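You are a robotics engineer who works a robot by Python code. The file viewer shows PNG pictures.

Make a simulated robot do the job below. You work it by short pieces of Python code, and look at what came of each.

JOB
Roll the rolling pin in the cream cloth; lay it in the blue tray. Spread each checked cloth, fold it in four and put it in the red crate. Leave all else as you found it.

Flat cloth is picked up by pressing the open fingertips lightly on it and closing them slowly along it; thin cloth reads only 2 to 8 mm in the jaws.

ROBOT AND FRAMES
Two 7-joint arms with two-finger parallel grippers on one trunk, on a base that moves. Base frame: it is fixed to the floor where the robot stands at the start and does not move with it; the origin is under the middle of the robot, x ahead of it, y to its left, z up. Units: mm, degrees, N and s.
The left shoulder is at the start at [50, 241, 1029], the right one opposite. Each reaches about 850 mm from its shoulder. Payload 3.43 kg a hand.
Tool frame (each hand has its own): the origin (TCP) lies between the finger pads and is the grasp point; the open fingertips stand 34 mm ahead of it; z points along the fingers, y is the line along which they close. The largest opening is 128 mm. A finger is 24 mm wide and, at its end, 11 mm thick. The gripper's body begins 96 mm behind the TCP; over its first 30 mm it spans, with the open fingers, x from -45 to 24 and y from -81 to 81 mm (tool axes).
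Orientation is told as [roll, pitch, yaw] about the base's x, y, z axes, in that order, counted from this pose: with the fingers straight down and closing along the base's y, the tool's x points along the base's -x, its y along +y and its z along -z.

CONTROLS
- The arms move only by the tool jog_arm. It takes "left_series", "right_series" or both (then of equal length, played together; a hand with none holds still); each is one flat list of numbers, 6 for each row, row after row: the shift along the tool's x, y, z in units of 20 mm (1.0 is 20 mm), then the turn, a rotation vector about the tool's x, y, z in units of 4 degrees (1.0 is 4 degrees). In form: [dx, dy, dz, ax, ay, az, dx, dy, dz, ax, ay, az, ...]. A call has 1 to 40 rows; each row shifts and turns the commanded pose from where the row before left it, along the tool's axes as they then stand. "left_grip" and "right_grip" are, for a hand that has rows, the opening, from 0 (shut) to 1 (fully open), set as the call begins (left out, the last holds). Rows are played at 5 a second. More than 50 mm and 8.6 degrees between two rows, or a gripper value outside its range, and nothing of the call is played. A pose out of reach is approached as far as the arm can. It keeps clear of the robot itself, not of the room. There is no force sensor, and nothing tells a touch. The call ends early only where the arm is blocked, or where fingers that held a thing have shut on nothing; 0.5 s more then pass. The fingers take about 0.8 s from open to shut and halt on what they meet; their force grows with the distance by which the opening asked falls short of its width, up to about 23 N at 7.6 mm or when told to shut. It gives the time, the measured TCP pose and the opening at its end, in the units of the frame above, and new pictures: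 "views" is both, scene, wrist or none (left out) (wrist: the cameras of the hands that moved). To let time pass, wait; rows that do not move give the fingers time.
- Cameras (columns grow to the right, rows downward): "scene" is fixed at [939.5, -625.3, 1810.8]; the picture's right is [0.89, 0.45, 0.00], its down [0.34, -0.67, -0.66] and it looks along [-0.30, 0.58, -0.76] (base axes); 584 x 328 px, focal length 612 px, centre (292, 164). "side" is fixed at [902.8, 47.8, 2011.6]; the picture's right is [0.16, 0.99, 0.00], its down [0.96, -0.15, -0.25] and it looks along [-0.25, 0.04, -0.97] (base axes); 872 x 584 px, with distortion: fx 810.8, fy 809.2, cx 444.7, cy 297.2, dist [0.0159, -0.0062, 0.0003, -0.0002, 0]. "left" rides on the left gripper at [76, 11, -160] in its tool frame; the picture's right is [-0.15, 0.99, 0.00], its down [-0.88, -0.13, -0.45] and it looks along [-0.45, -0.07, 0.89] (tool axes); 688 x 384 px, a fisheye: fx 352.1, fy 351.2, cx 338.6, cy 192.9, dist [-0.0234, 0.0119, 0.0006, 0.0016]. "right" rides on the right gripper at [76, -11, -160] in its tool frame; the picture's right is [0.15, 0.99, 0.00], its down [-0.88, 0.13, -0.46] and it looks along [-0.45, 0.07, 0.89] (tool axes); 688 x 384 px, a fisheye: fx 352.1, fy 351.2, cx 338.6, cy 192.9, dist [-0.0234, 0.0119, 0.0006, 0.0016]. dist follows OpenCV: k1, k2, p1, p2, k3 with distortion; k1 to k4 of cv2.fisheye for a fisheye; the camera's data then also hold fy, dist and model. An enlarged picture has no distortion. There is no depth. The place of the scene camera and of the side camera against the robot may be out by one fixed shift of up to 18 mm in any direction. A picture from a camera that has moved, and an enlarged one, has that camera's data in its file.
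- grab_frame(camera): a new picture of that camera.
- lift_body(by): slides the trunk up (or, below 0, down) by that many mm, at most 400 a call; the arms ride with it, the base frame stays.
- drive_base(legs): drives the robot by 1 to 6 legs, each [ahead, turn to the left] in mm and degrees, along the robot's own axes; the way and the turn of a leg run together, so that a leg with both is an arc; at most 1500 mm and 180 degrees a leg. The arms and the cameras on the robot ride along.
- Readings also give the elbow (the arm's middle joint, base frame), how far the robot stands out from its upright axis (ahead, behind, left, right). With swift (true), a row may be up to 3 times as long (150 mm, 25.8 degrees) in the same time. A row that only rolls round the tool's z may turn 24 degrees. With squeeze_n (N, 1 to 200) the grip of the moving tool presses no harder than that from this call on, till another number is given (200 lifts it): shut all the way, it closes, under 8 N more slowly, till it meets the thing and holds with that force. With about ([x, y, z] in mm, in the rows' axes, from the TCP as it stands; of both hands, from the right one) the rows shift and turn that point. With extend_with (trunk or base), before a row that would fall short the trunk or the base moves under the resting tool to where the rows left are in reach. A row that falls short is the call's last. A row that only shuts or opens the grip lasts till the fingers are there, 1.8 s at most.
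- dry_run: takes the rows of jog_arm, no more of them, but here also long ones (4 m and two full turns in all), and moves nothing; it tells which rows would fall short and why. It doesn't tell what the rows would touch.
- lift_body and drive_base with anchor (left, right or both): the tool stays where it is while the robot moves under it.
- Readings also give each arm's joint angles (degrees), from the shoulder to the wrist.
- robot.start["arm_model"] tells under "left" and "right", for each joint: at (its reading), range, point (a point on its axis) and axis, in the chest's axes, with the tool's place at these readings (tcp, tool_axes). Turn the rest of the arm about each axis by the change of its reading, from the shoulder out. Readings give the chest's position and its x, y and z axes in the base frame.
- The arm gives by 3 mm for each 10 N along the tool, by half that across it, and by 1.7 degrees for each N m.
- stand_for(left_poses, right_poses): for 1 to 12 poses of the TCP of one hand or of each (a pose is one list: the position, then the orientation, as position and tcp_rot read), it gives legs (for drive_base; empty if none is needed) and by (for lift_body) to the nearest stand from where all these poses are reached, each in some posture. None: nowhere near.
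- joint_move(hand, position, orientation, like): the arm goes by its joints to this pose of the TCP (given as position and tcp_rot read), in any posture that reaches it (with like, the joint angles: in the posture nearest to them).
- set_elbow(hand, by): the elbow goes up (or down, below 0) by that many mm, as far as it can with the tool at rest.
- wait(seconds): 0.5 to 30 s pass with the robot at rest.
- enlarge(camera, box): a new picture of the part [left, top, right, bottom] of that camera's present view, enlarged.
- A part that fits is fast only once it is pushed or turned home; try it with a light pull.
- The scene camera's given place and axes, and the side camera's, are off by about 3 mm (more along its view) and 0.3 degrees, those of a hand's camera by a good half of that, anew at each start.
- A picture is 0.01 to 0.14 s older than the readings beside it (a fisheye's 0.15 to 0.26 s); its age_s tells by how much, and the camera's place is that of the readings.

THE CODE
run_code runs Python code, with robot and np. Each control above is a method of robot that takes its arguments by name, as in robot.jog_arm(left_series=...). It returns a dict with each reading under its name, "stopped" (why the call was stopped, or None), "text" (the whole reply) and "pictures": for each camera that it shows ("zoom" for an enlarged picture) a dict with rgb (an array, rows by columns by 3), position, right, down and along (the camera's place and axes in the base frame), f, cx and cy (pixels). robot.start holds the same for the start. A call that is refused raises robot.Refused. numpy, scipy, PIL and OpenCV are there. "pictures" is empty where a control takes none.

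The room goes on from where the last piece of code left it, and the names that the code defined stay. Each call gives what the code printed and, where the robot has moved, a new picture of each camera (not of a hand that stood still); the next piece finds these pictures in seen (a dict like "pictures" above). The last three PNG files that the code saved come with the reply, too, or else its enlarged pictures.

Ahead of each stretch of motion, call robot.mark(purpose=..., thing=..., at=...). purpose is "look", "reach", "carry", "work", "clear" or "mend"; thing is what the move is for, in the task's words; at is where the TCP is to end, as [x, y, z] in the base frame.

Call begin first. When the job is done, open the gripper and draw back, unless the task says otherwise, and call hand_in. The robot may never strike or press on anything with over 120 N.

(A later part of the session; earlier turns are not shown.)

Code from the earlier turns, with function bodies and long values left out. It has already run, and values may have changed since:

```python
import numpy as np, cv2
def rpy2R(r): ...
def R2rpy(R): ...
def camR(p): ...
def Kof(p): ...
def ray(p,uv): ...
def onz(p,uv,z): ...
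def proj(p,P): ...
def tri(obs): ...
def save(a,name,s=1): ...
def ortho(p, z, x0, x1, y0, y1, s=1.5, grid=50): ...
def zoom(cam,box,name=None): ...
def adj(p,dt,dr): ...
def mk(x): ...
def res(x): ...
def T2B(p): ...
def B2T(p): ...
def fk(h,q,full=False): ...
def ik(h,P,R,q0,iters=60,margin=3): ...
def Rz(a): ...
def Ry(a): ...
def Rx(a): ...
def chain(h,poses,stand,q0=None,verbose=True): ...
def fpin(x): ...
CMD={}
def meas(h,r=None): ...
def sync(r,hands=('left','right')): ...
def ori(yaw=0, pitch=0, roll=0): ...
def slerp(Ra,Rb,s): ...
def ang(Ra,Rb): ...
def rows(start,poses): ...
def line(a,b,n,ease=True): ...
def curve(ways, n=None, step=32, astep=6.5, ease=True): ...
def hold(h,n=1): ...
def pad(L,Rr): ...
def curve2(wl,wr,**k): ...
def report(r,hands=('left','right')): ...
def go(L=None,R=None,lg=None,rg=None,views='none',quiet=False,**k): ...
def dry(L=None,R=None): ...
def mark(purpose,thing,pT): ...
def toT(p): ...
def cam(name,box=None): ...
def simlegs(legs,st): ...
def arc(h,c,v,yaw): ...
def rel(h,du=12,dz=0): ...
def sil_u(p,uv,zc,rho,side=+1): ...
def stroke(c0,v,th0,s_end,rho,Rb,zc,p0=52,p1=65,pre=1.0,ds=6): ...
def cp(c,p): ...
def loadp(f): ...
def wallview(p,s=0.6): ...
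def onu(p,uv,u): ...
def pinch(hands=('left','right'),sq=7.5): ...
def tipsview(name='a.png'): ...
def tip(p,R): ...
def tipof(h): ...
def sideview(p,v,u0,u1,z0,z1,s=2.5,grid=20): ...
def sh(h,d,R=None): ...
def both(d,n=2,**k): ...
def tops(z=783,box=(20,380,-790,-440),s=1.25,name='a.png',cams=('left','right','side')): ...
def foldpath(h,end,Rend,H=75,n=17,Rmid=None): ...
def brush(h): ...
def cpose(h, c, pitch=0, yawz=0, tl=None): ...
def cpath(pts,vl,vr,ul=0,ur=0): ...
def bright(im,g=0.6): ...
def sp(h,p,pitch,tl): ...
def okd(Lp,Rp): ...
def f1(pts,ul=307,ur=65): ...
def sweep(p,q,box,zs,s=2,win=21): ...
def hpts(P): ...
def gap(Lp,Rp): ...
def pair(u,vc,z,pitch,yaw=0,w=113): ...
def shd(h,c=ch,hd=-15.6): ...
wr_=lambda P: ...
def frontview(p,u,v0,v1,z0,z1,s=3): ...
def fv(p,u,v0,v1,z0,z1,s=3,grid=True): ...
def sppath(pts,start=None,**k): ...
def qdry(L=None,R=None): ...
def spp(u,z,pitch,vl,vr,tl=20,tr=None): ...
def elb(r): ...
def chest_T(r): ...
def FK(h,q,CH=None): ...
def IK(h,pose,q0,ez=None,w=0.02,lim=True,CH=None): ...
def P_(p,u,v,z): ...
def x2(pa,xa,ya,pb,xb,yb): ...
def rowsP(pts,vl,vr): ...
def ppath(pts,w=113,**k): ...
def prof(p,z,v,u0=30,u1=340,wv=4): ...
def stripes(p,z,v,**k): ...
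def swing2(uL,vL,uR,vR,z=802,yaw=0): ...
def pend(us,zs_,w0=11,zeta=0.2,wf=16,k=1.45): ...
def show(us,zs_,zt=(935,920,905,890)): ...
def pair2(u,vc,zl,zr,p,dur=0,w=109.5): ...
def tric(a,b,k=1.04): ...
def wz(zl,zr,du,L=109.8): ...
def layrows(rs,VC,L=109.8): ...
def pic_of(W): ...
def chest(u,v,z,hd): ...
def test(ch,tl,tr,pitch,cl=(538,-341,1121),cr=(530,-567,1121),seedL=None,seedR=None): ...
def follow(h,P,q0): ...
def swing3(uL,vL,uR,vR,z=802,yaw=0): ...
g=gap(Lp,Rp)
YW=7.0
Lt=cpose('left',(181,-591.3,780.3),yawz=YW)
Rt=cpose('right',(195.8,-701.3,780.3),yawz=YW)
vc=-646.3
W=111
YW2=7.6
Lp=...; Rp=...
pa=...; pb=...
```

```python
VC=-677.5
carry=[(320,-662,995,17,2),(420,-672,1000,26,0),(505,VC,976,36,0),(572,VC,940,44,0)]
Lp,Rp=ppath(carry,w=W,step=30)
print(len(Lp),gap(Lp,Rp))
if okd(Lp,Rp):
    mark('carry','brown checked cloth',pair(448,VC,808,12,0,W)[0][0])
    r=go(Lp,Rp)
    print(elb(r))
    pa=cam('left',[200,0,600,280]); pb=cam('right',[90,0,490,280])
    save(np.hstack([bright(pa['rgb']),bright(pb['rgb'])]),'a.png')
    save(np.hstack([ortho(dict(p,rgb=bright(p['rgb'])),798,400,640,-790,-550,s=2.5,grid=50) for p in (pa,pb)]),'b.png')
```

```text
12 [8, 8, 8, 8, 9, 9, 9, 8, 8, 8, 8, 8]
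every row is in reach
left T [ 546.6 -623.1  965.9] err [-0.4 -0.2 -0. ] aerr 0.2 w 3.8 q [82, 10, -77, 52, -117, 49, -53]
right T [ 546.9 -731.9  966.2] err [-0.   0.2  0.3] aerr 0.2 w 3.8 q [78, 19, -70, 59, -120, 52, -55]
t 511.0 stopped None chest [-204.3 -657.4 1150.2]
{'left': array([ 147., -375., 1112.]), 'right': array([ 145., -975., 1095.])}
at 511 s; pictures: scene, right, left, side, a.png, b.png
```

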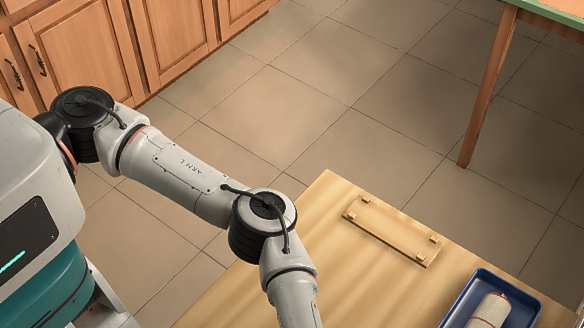

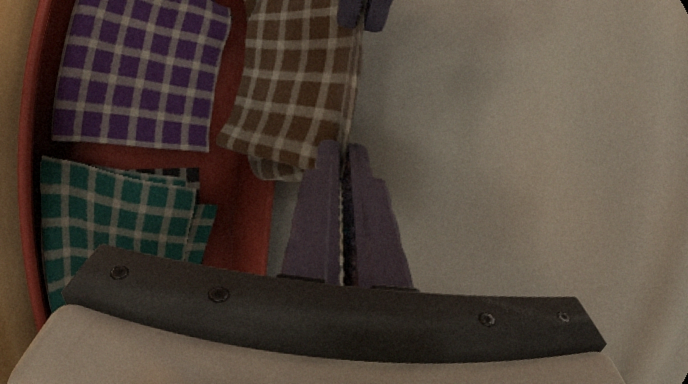

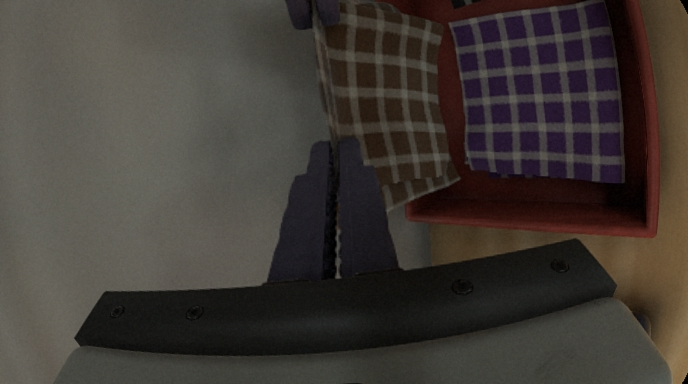

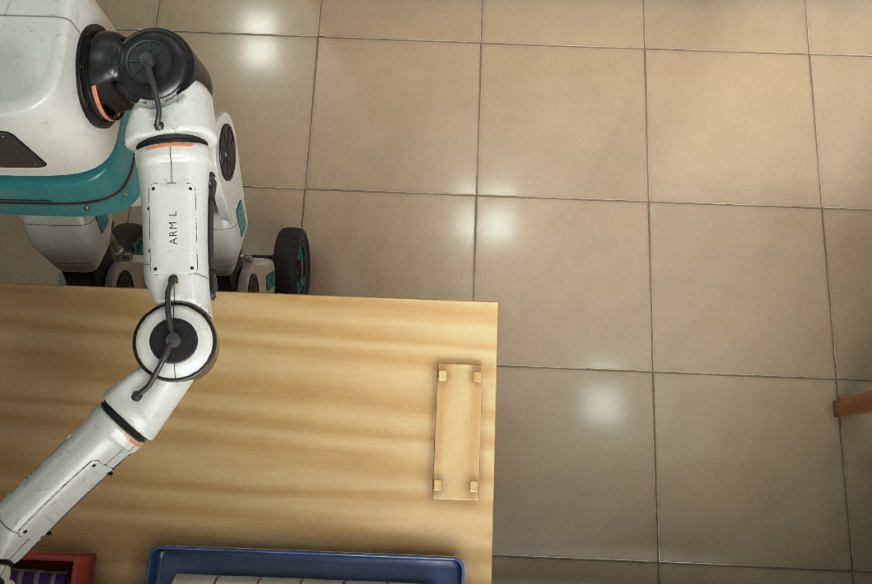

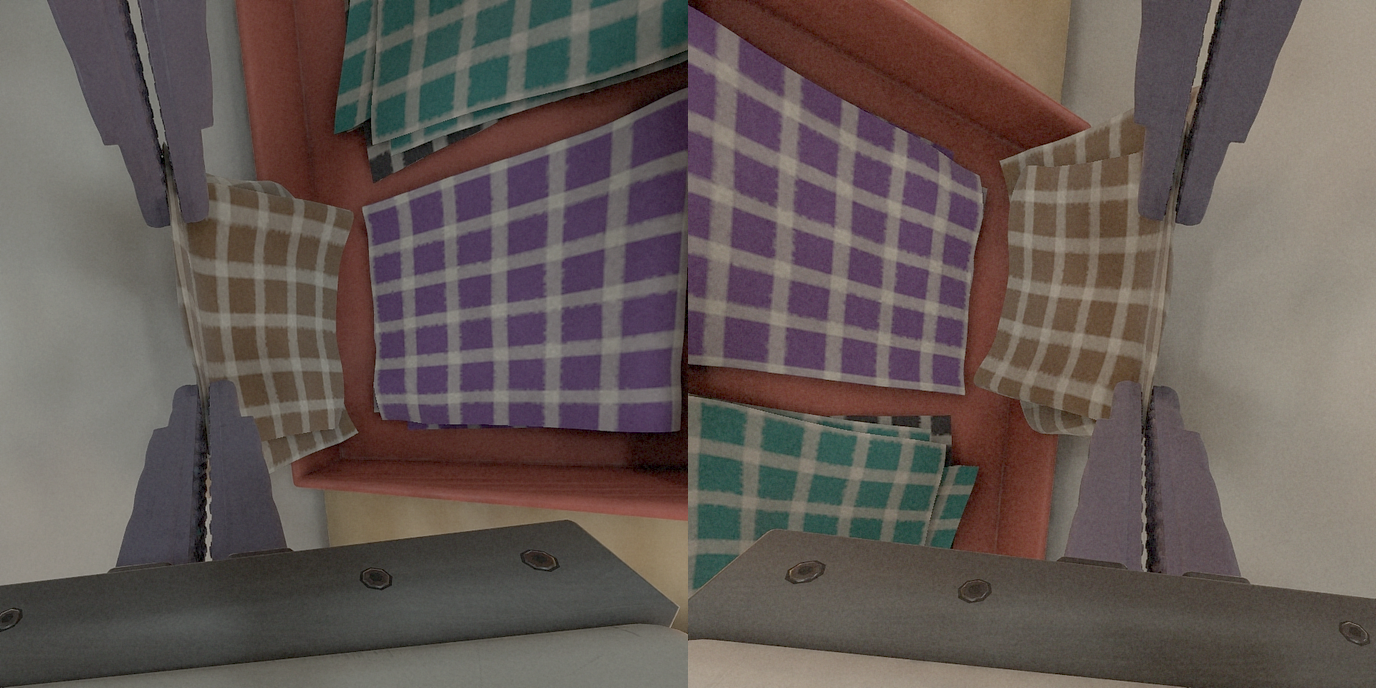

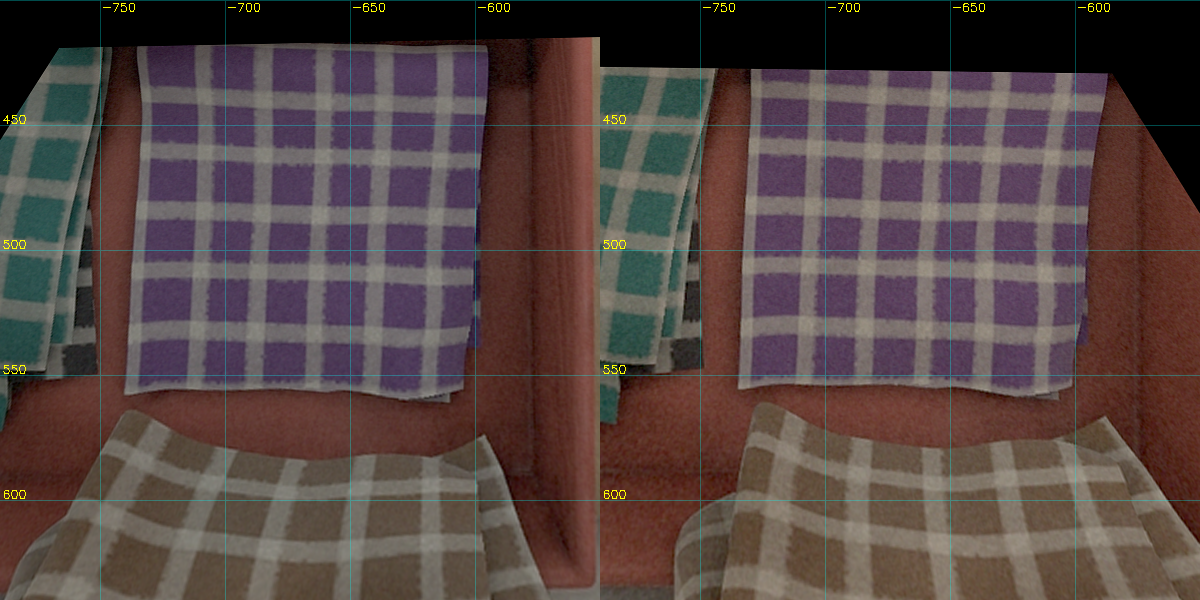

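```python
rs=[(574,933,934,44.5,0.5),(576,920,921,45,1.5),(577,911,913,45.5,3),(577,908.5,911,45.5,3),(572,907.5,910,45,3),(561,906,908.5,43,2.5),(547,904,906.5,40.5,2),(531,901,903.5,37.5,1),(516,897,899,34.5,0.5),(507,893,895,33,0)]
Lp,Rp=layrows(rs,VC,L=111); print(gap(Lp,Rp))
if okd(Lp,Rp):
    r=go(Lp,Rp)
    pa=cam('left',[170,0,570,280]); pb=cam('right',[120,0,520,280])
    save(np.hstack([bright(pa['rgb']),bright(pb['rgb'])]),'b.png')
```

```text
[8, 8, 9, 9, 9, 9, 9, 8, 8, 8]
every row is in reach
left T [ 486.8 -622.8  923. ] err [-0.6  0.1 -0.2] aerr 0.3 w 3.8 q [79, 15, -78, 63, -114, 58, -47]
right T [ 486.8 -732.   925.1] err [-0.6  0.1 -0.1] aerr 0.3 w 3.8 q [75, 23, -71, 70, -116, 61, -49]
t 515.1 stopped None chest [-204.1 -657.4 1150.2]
at 515 s; pictures: scene, right, left, side, b.png
```

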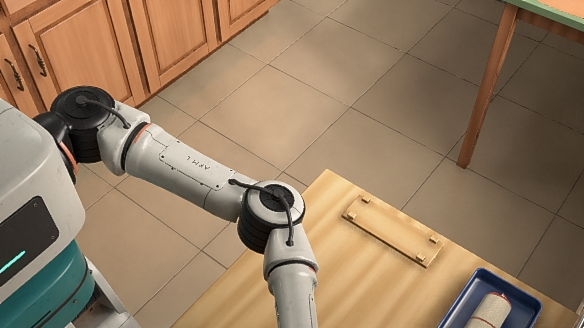

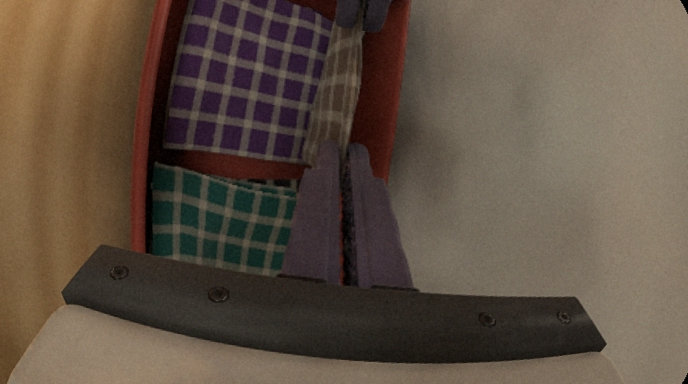

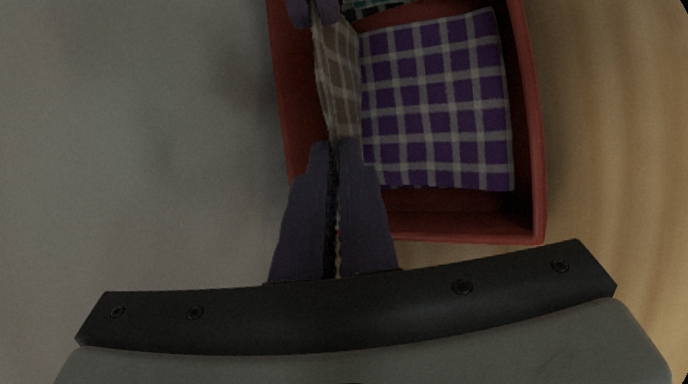

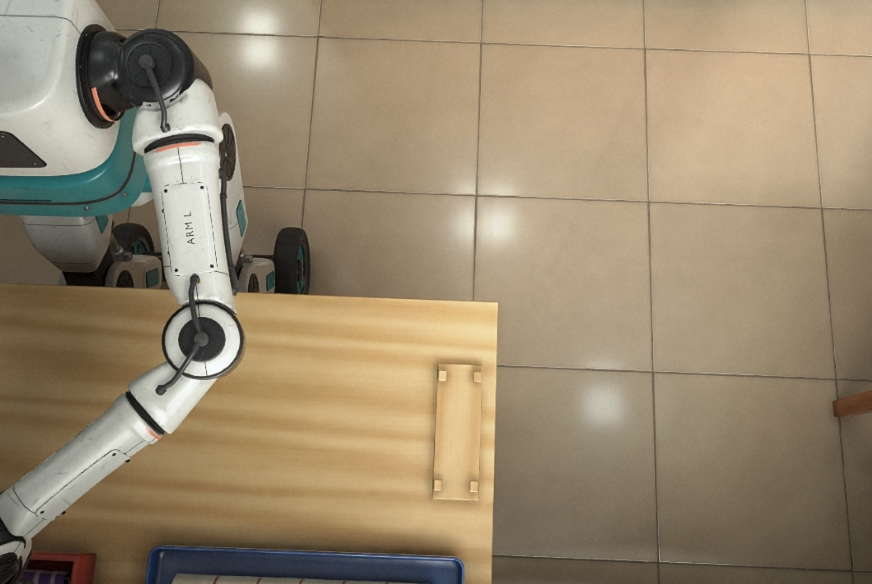

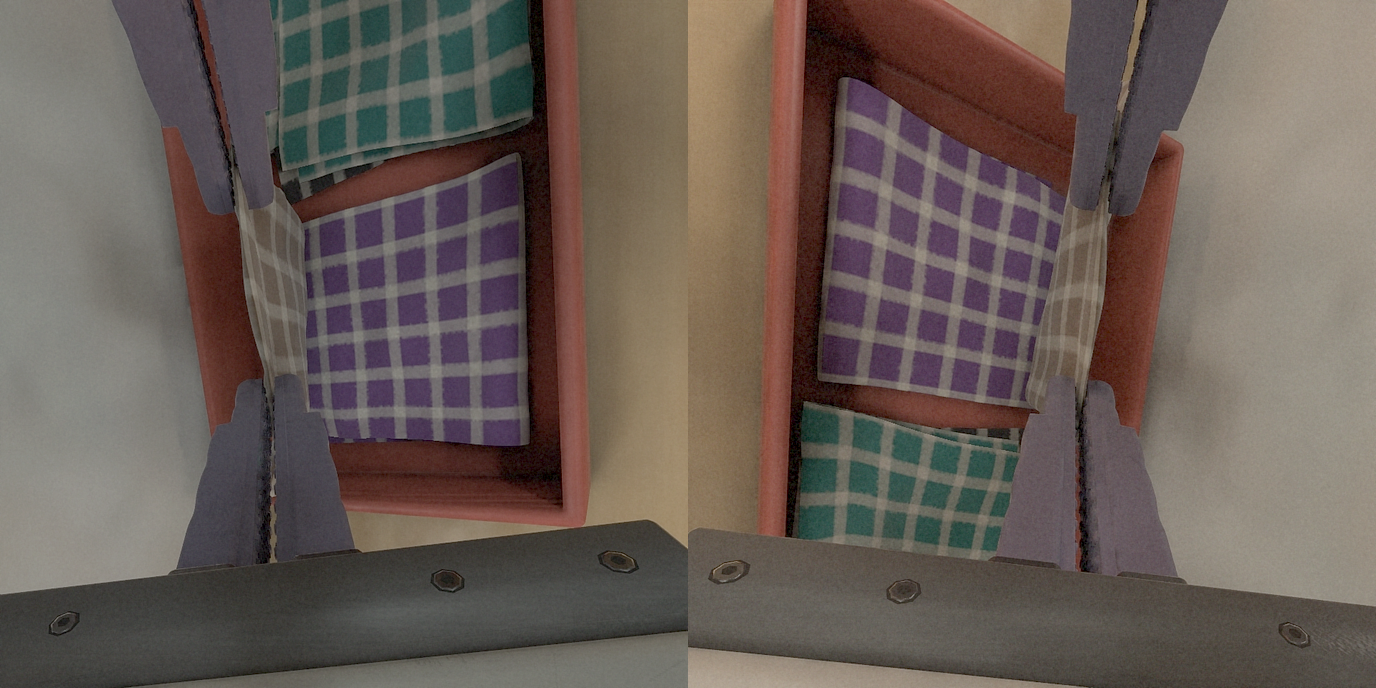

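```python
rs=[(498,888,890,31,0),(484,876,878,27,0),(470,859,861,22.5,0),(458,839,840,18,0),(449,823,823.5,14,0),(444,815,815,12,0),(442,813.5,813.5,11,0)]
Lp,Rp=layrows(rs,VC,L=111)
if okd(Lp,Rp):
    r=go(Lp,Rp)
    pa=cam('left',[130,0,530,260]); pb=cam('right',[150,0,550,260])
    save(np.hstack([ortho(dict(p,rgb=bright(p['rgb'])),806,390,610,-800,-550,s=2.5,grid=50) for p in (pa,pb)]),'a.png')
    save(np.hstack([bright(pa['rgb']),bright(pb['rgb'])]),'b.png')
```

```text
every row is in reach
left T [ 435.  -622.9  848.5] err [-0.1 -0.  -0.4] aerr 0.1 w 3.5 q [76, 9, -76, 49, -100, 70, -56]
right T [ 435.5 -732.2  849. ] err [ 0.4 -0.1  0.1] aerr 0.3 w 3.8 q [73, 18, -71, 56, -102, 72, -56]
t 517.0 stopped None chest [-204.  -657.5 1150.2]
at 517 s; pictures: scene, right, left, side, a.png, b.png
```

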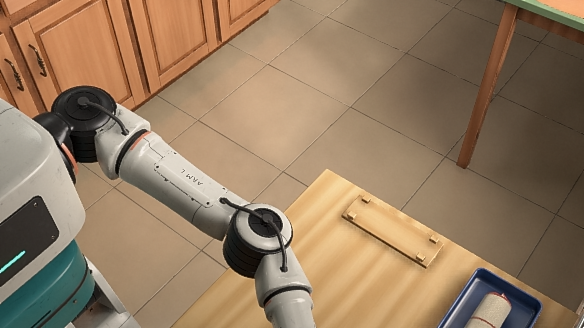

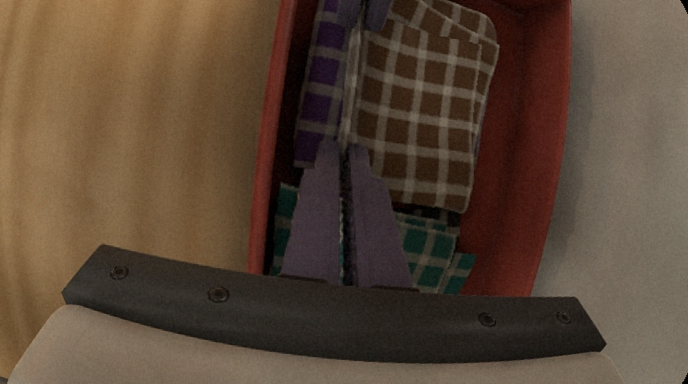

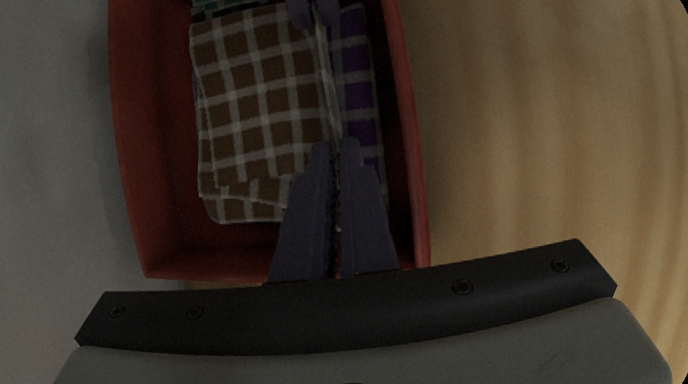

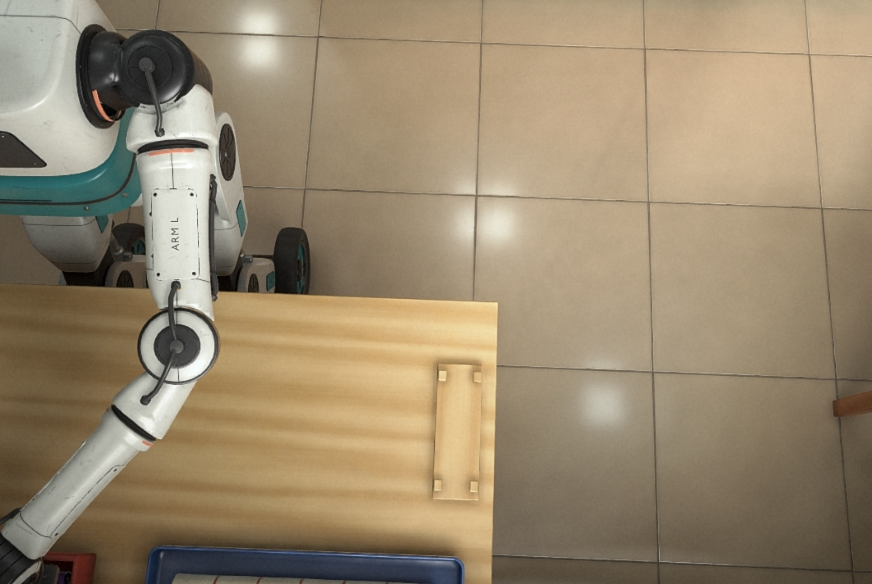

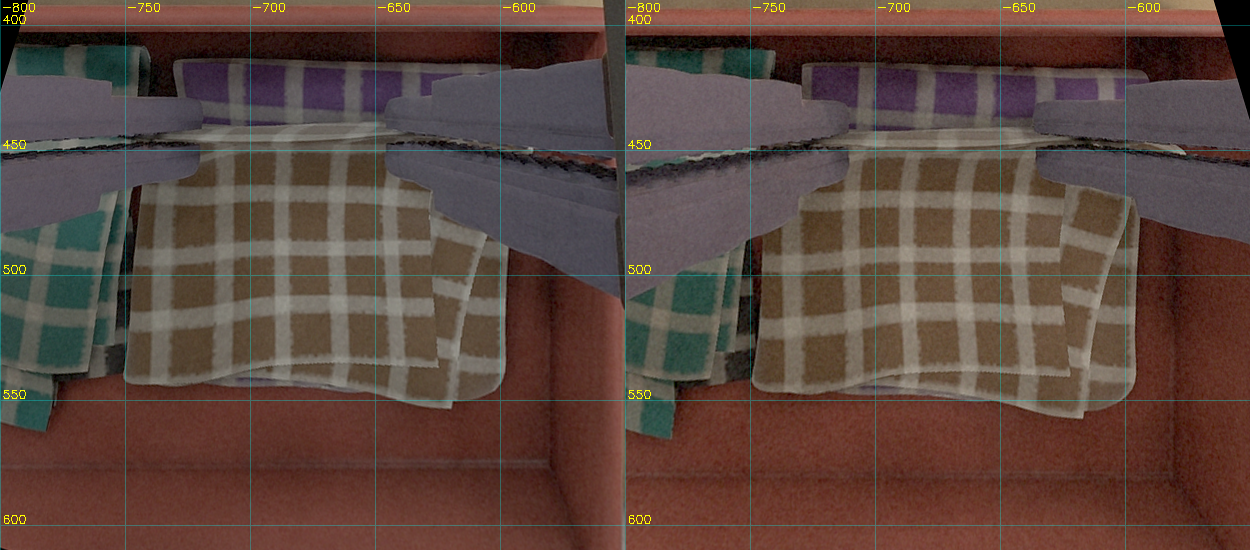

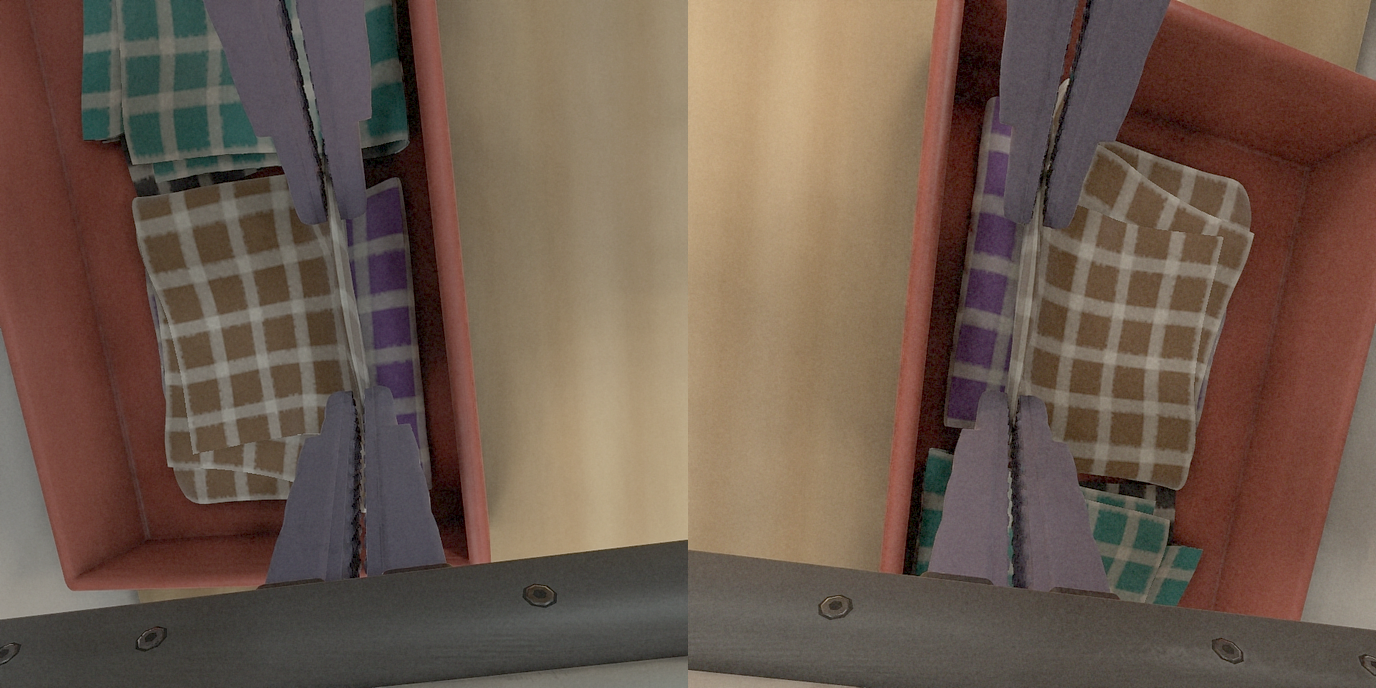

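```python
L2,R2=layrows([(441,814.5,814.5,11,0),(440,815.5,815.5,11,0),(439.5,816,816,11,0)],VC,L=111)
PP=[pair2(u,VC,z,z,p,0,w) for u,z,p,w in [(436.5,823,11,112),(431,837,11,116),(428,856,12,123),(426,878,13,132),(424,895,14,138)]]
L3,R3=[p[0] for p in PP],[p[1] for p in PP]
if okd(L2+L3,R2+R3):
    mark('clear','brown checked cloth',L3[-1][0])
    r=go(L2,R2,lg=22,rg=22,squeeze_n=200)
    r=go(L3,R3)
    pa=cam('left',[130,0,530,260]); pb=cam('right',[150,0,550,260])
    save(np.hstack([ortho(dict(p,rgb=bright(p['rgb'])),808,390,610,-800,-550,s=2.5,grid=50) for p in (pa,pb)]),'a.png')
    save(np.hstack([bright(pa['rgb']),bright(pb['rgb'])]),'b.png')
```

```text
every row is in reach
left T [ 432.4 -622.6  851.1] err [-0.2  0.3 -0.3] aerr 0.1 w 21.6 q [76, 9, -77, 50, -100, 70, -55]
right T [ 432.7 -731.5  851.5] err [0.1 0.6 0.1] aerr 0.3 w 21.6 q [73, 18, -71, 58, -103, 73, -55]
t 518.1 stopped None chest [-204.1 -657.4 1150.2]
left T [ 415.3 -609.1  930.2] err [0.  0.3 0.2] aerr 0.3 w 21.6 q [82, 18, -75, 66, -99, 75, -46]
right T [ 415.6 -745.5  929.7] err [ 0.4  0.1 -0.3] aerr 0.1 w 21.6 q [78, 25, -69, 72, -102, 79, -48]
t 519.7 stopped None chest [-204.1 -657.5 1150.2]
at 520 s; pictures: scene, right, left, side, a.png, b.png
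```

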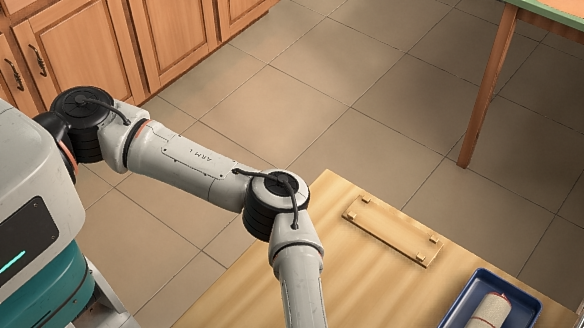

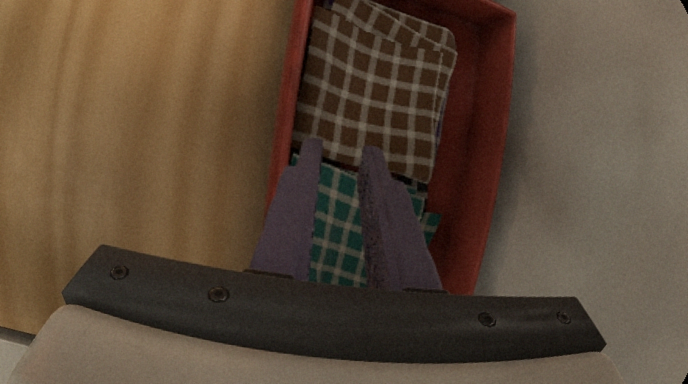

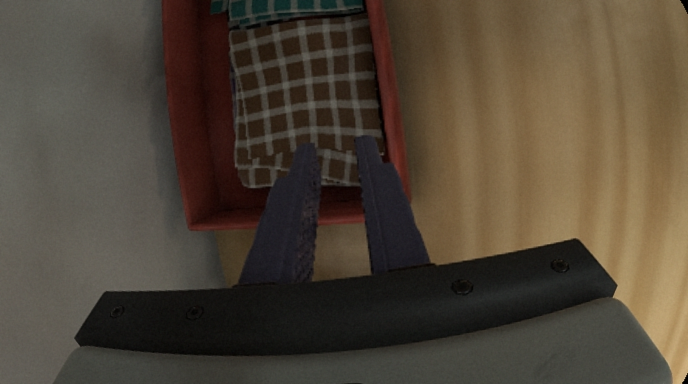

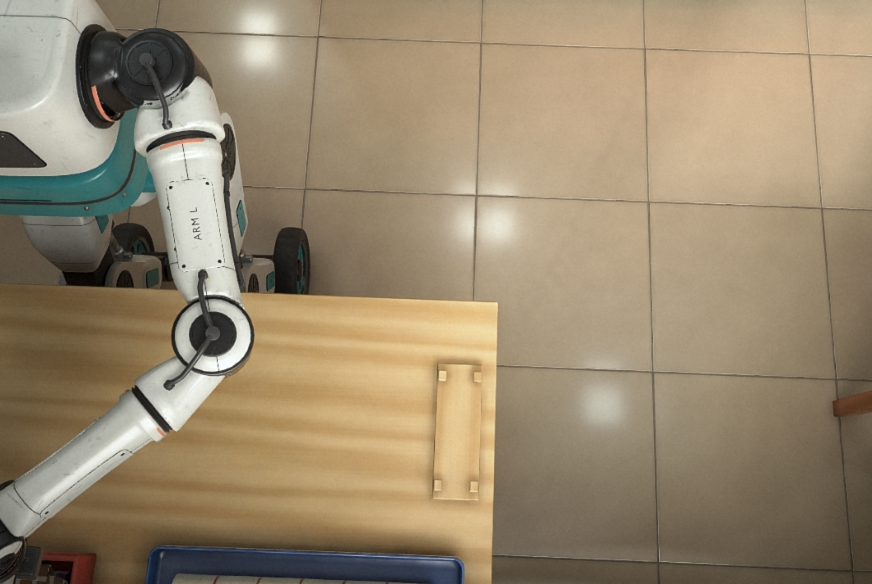

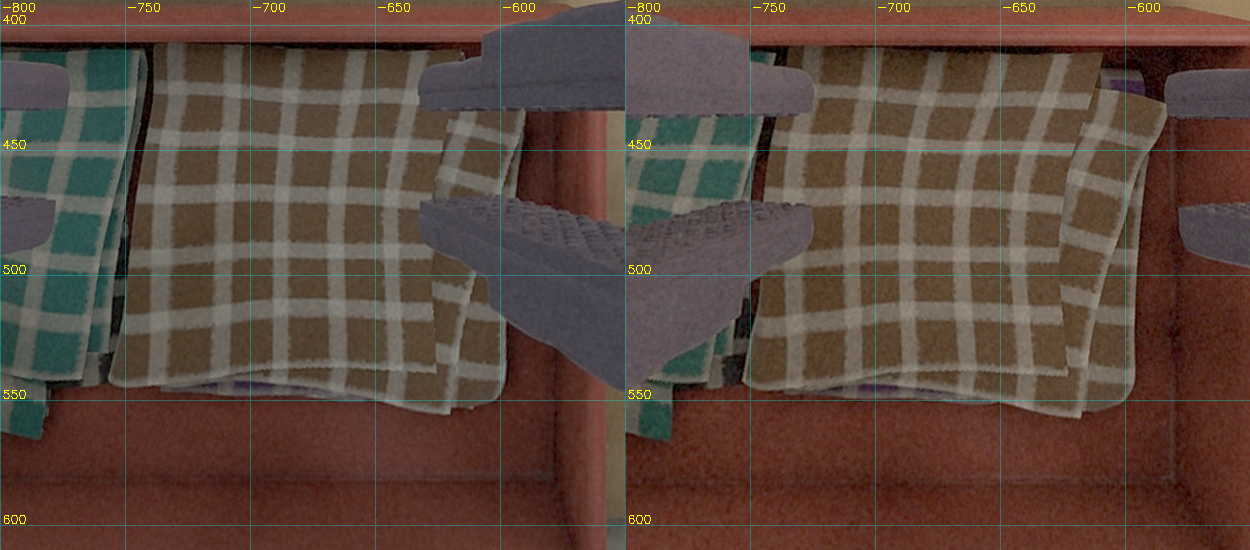

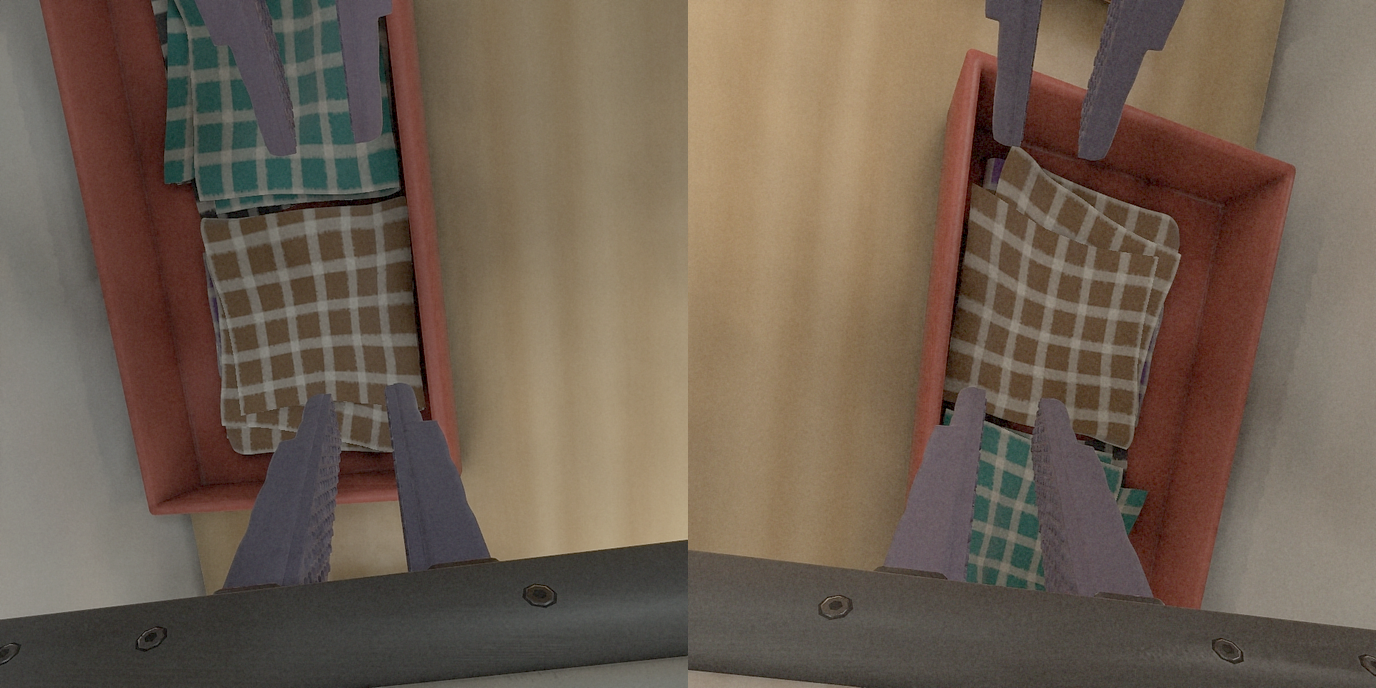

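```python
Lt=cpose('left',(290,-480,1000),35); Rt=cpose('right',(290,-830,1000),35)
Lp,Rp=curve2([CMD['left'],cpose('left',(385,-575,945),21),Lt],[CMD['right'],cpose('right',(385,-770,945),21),Rt],step=32)
print(len(Lp),gap(Lp,Rp))
if okd(Lp,Rp):
    mark('clear','brown checked cloth',Lt[0])
    r=go(Lp,Rp,lg=128,rg=128); print(elb(r))
    pa=cam('left'); pb=cam('right')
    save(np.vstack([bright(pa['rgb']),bright(pb['rgb'])]),'a.png',1.6)
```

```text
8 [49, 69, 95, 125, 158, 191, 222, 247]
every row is in reach
left T [ 269.1 -480.8 1029.7] err [-0.2  0.1  0.2] aerr 0.2 w 128.0 q [82, 61, -67, 128, -106, 73, -29]
right T [ 269.1 -828.4 1028.9] err [-0.2  0.7 -0.6] aerr 0.2 w 127.7 q [76, 61, -60, 129, -108, 77, -28]
t 521.8 stopped None chest [-203.9 -657.4 1150.2]
{'left': array([   5., -151., 1134.]), 'right': array([   15., -1159.,  1121.])}
at 522 s; pictures: scene, right, left, side, a.png
```

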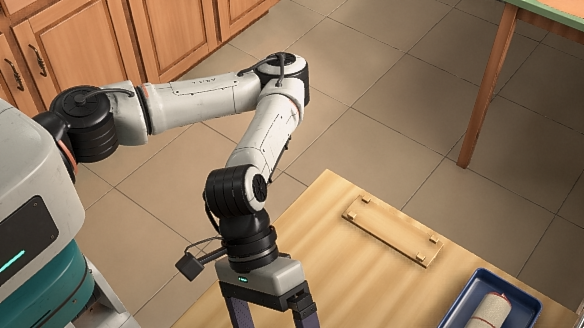

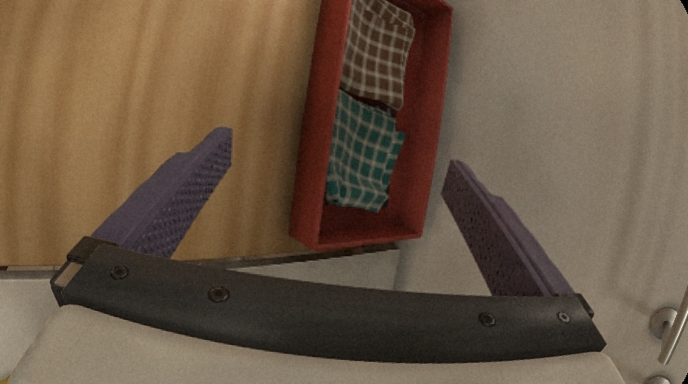

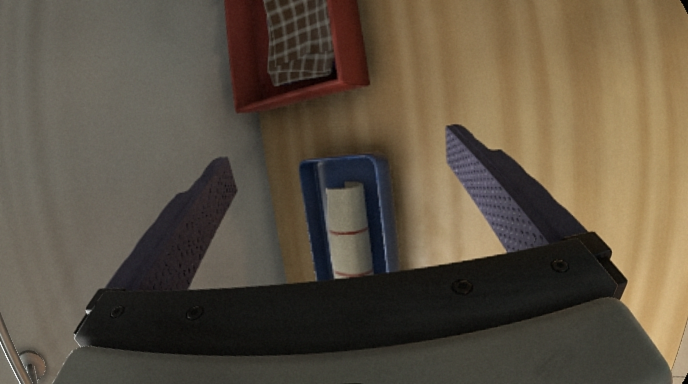

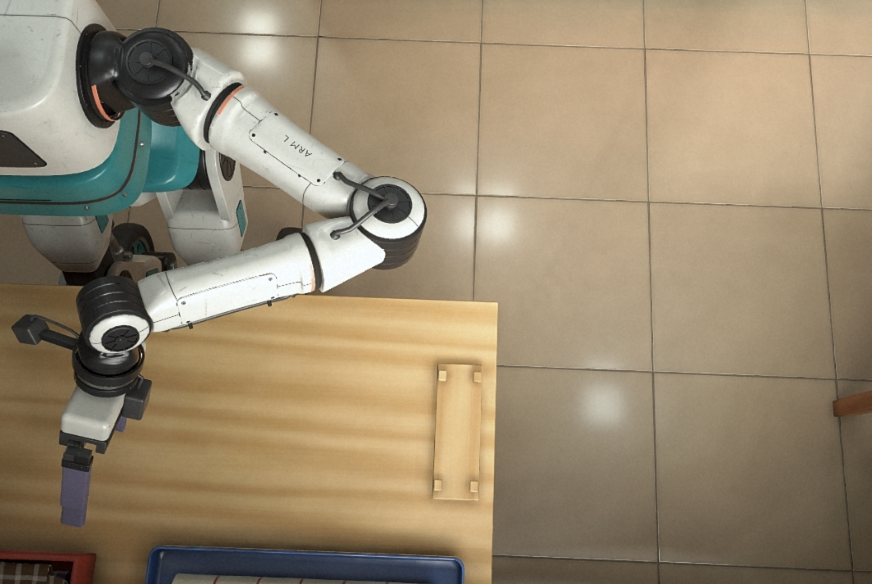

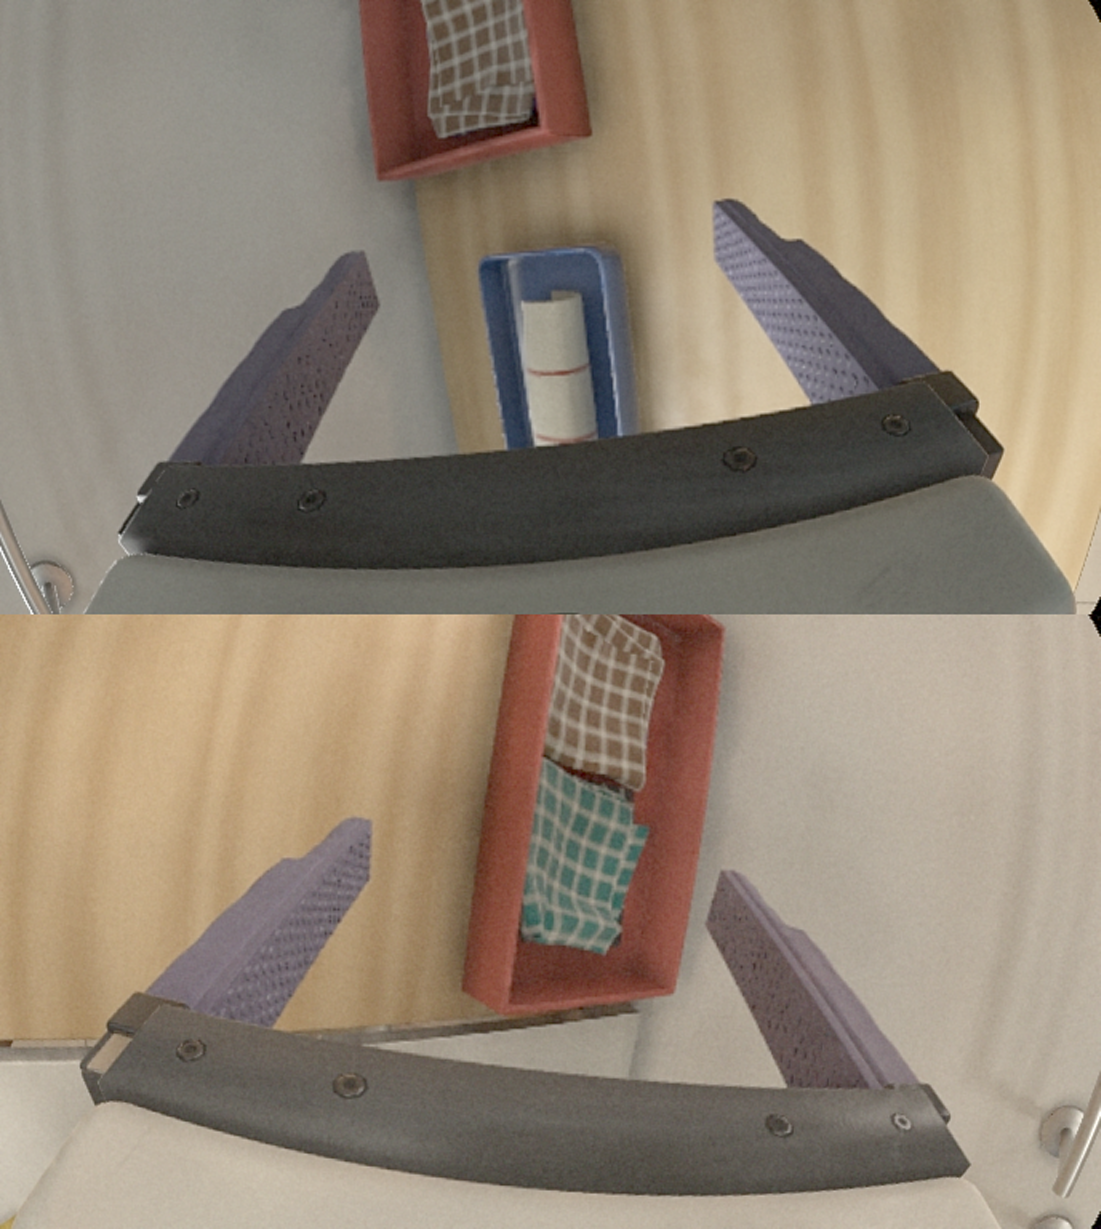

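```python
z1=cam('right',[270,0,470,260]); z2=cam('left',[220,0,440,280]); z3=cam('scene',[420,240,584,328]); z4=cam('scene',[480,0,584,60])
save(np.hstack([bright(z1['rgb']),bright(z2['rgb'])]),'a.png')
save(np.hstack([z3['rgb'],z4['rgb']]),'b.png')
sp_=robot.start['pictures']
def rs_(im,h=384): return cv2.resize(im,(int(im.shape[1]*h/im.shape[0]),h))
top=np.hstack([rs_(sp_['left']['rgb']),rs_(sp_['right']['rgb'])]); bot=np.hstack([rs_(sp_['scene']['rgb']),rs_(sp_['side']['rgb'])])
bot=np.pad(bot,((0,0),(0,max(0,top.shape[1]-bot.shape[1])),(0,0)))[:,:top.shape[1]]
save(np.vstack([bright(top,0.8),bot]),'c.png')
```

```text
at 522 s; pictures: a.png, b.png, c.png
```

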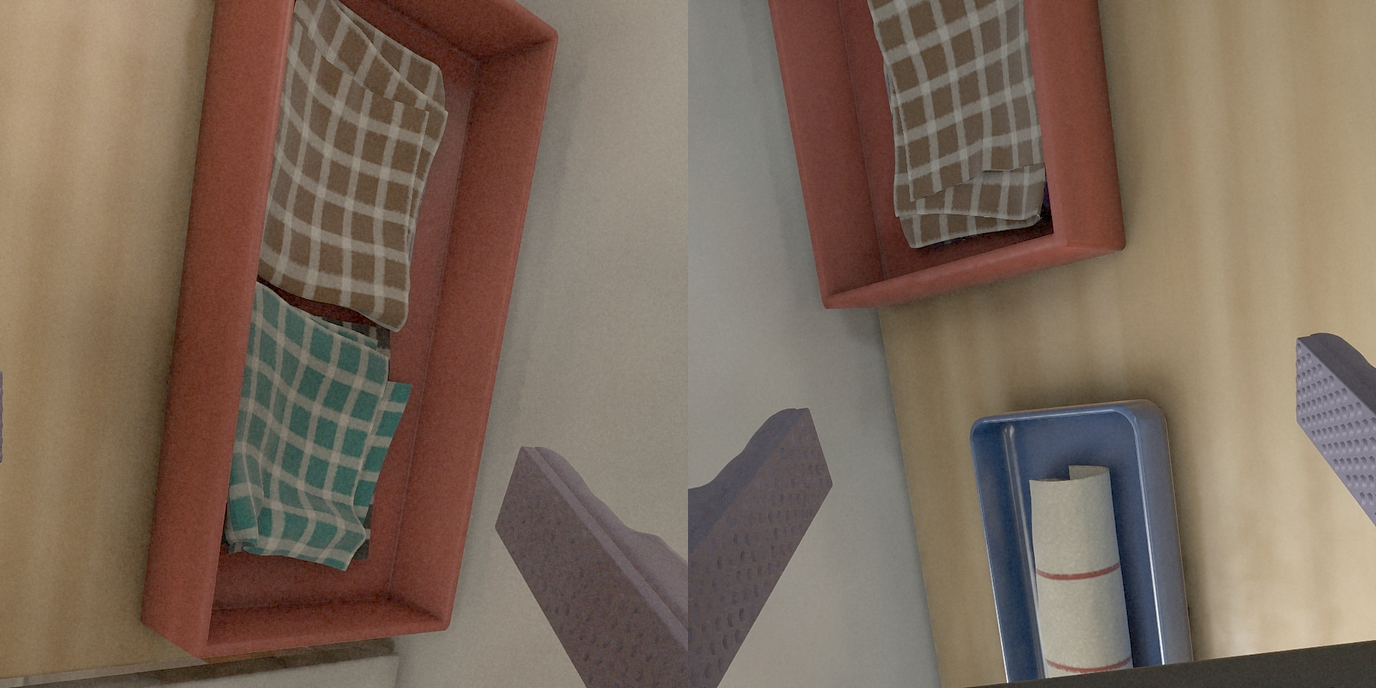

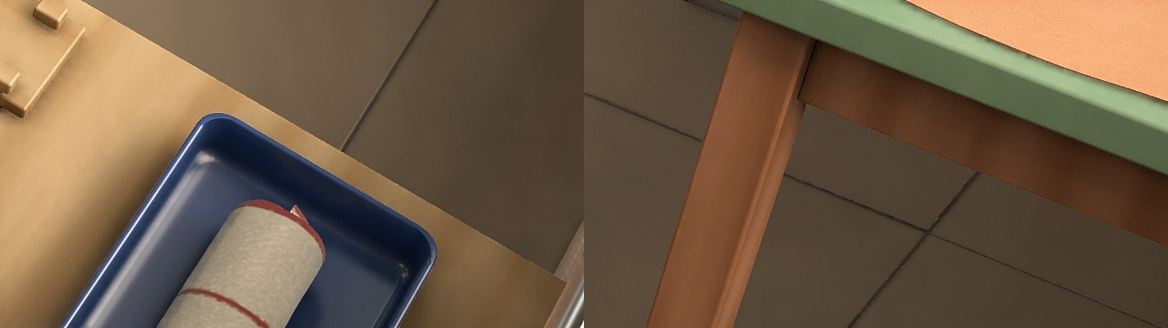

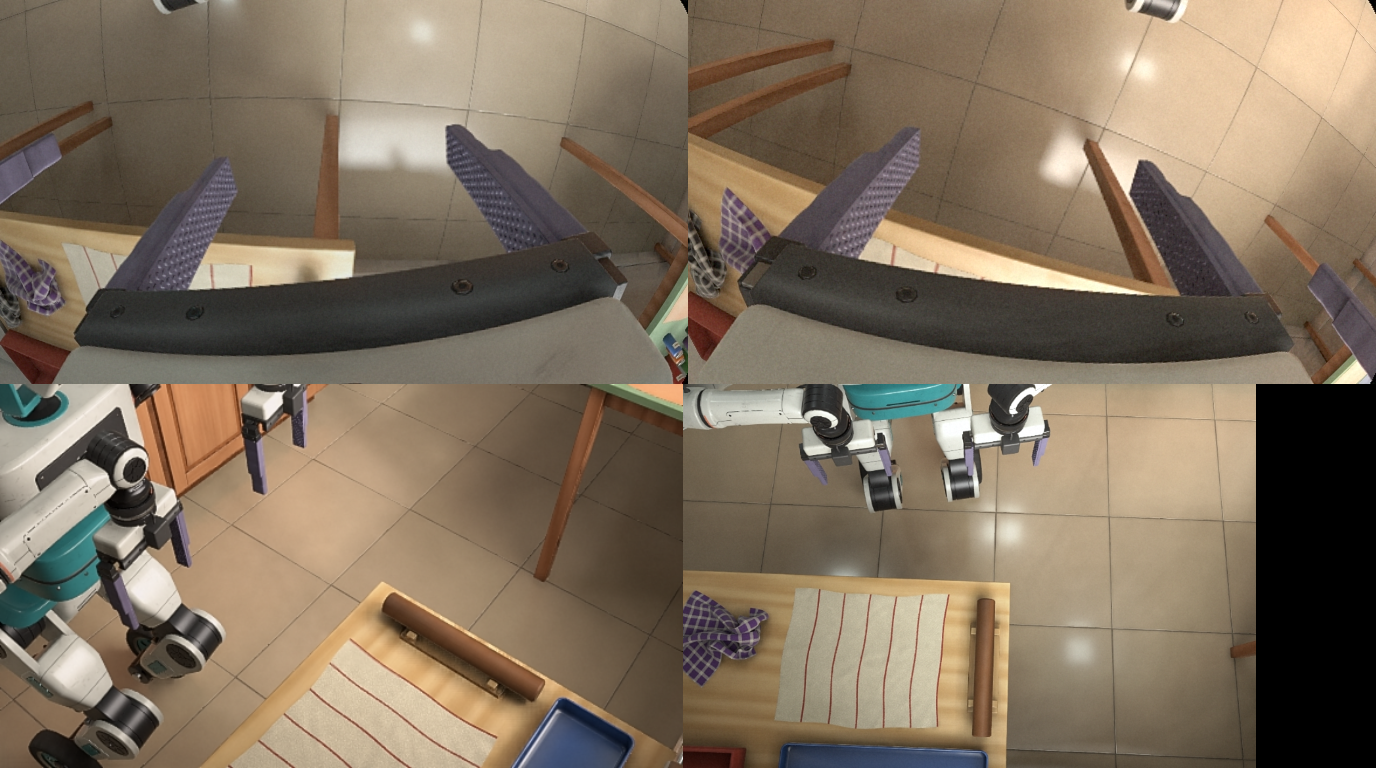

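Request:
hand_in()

```text
Handed in.
```

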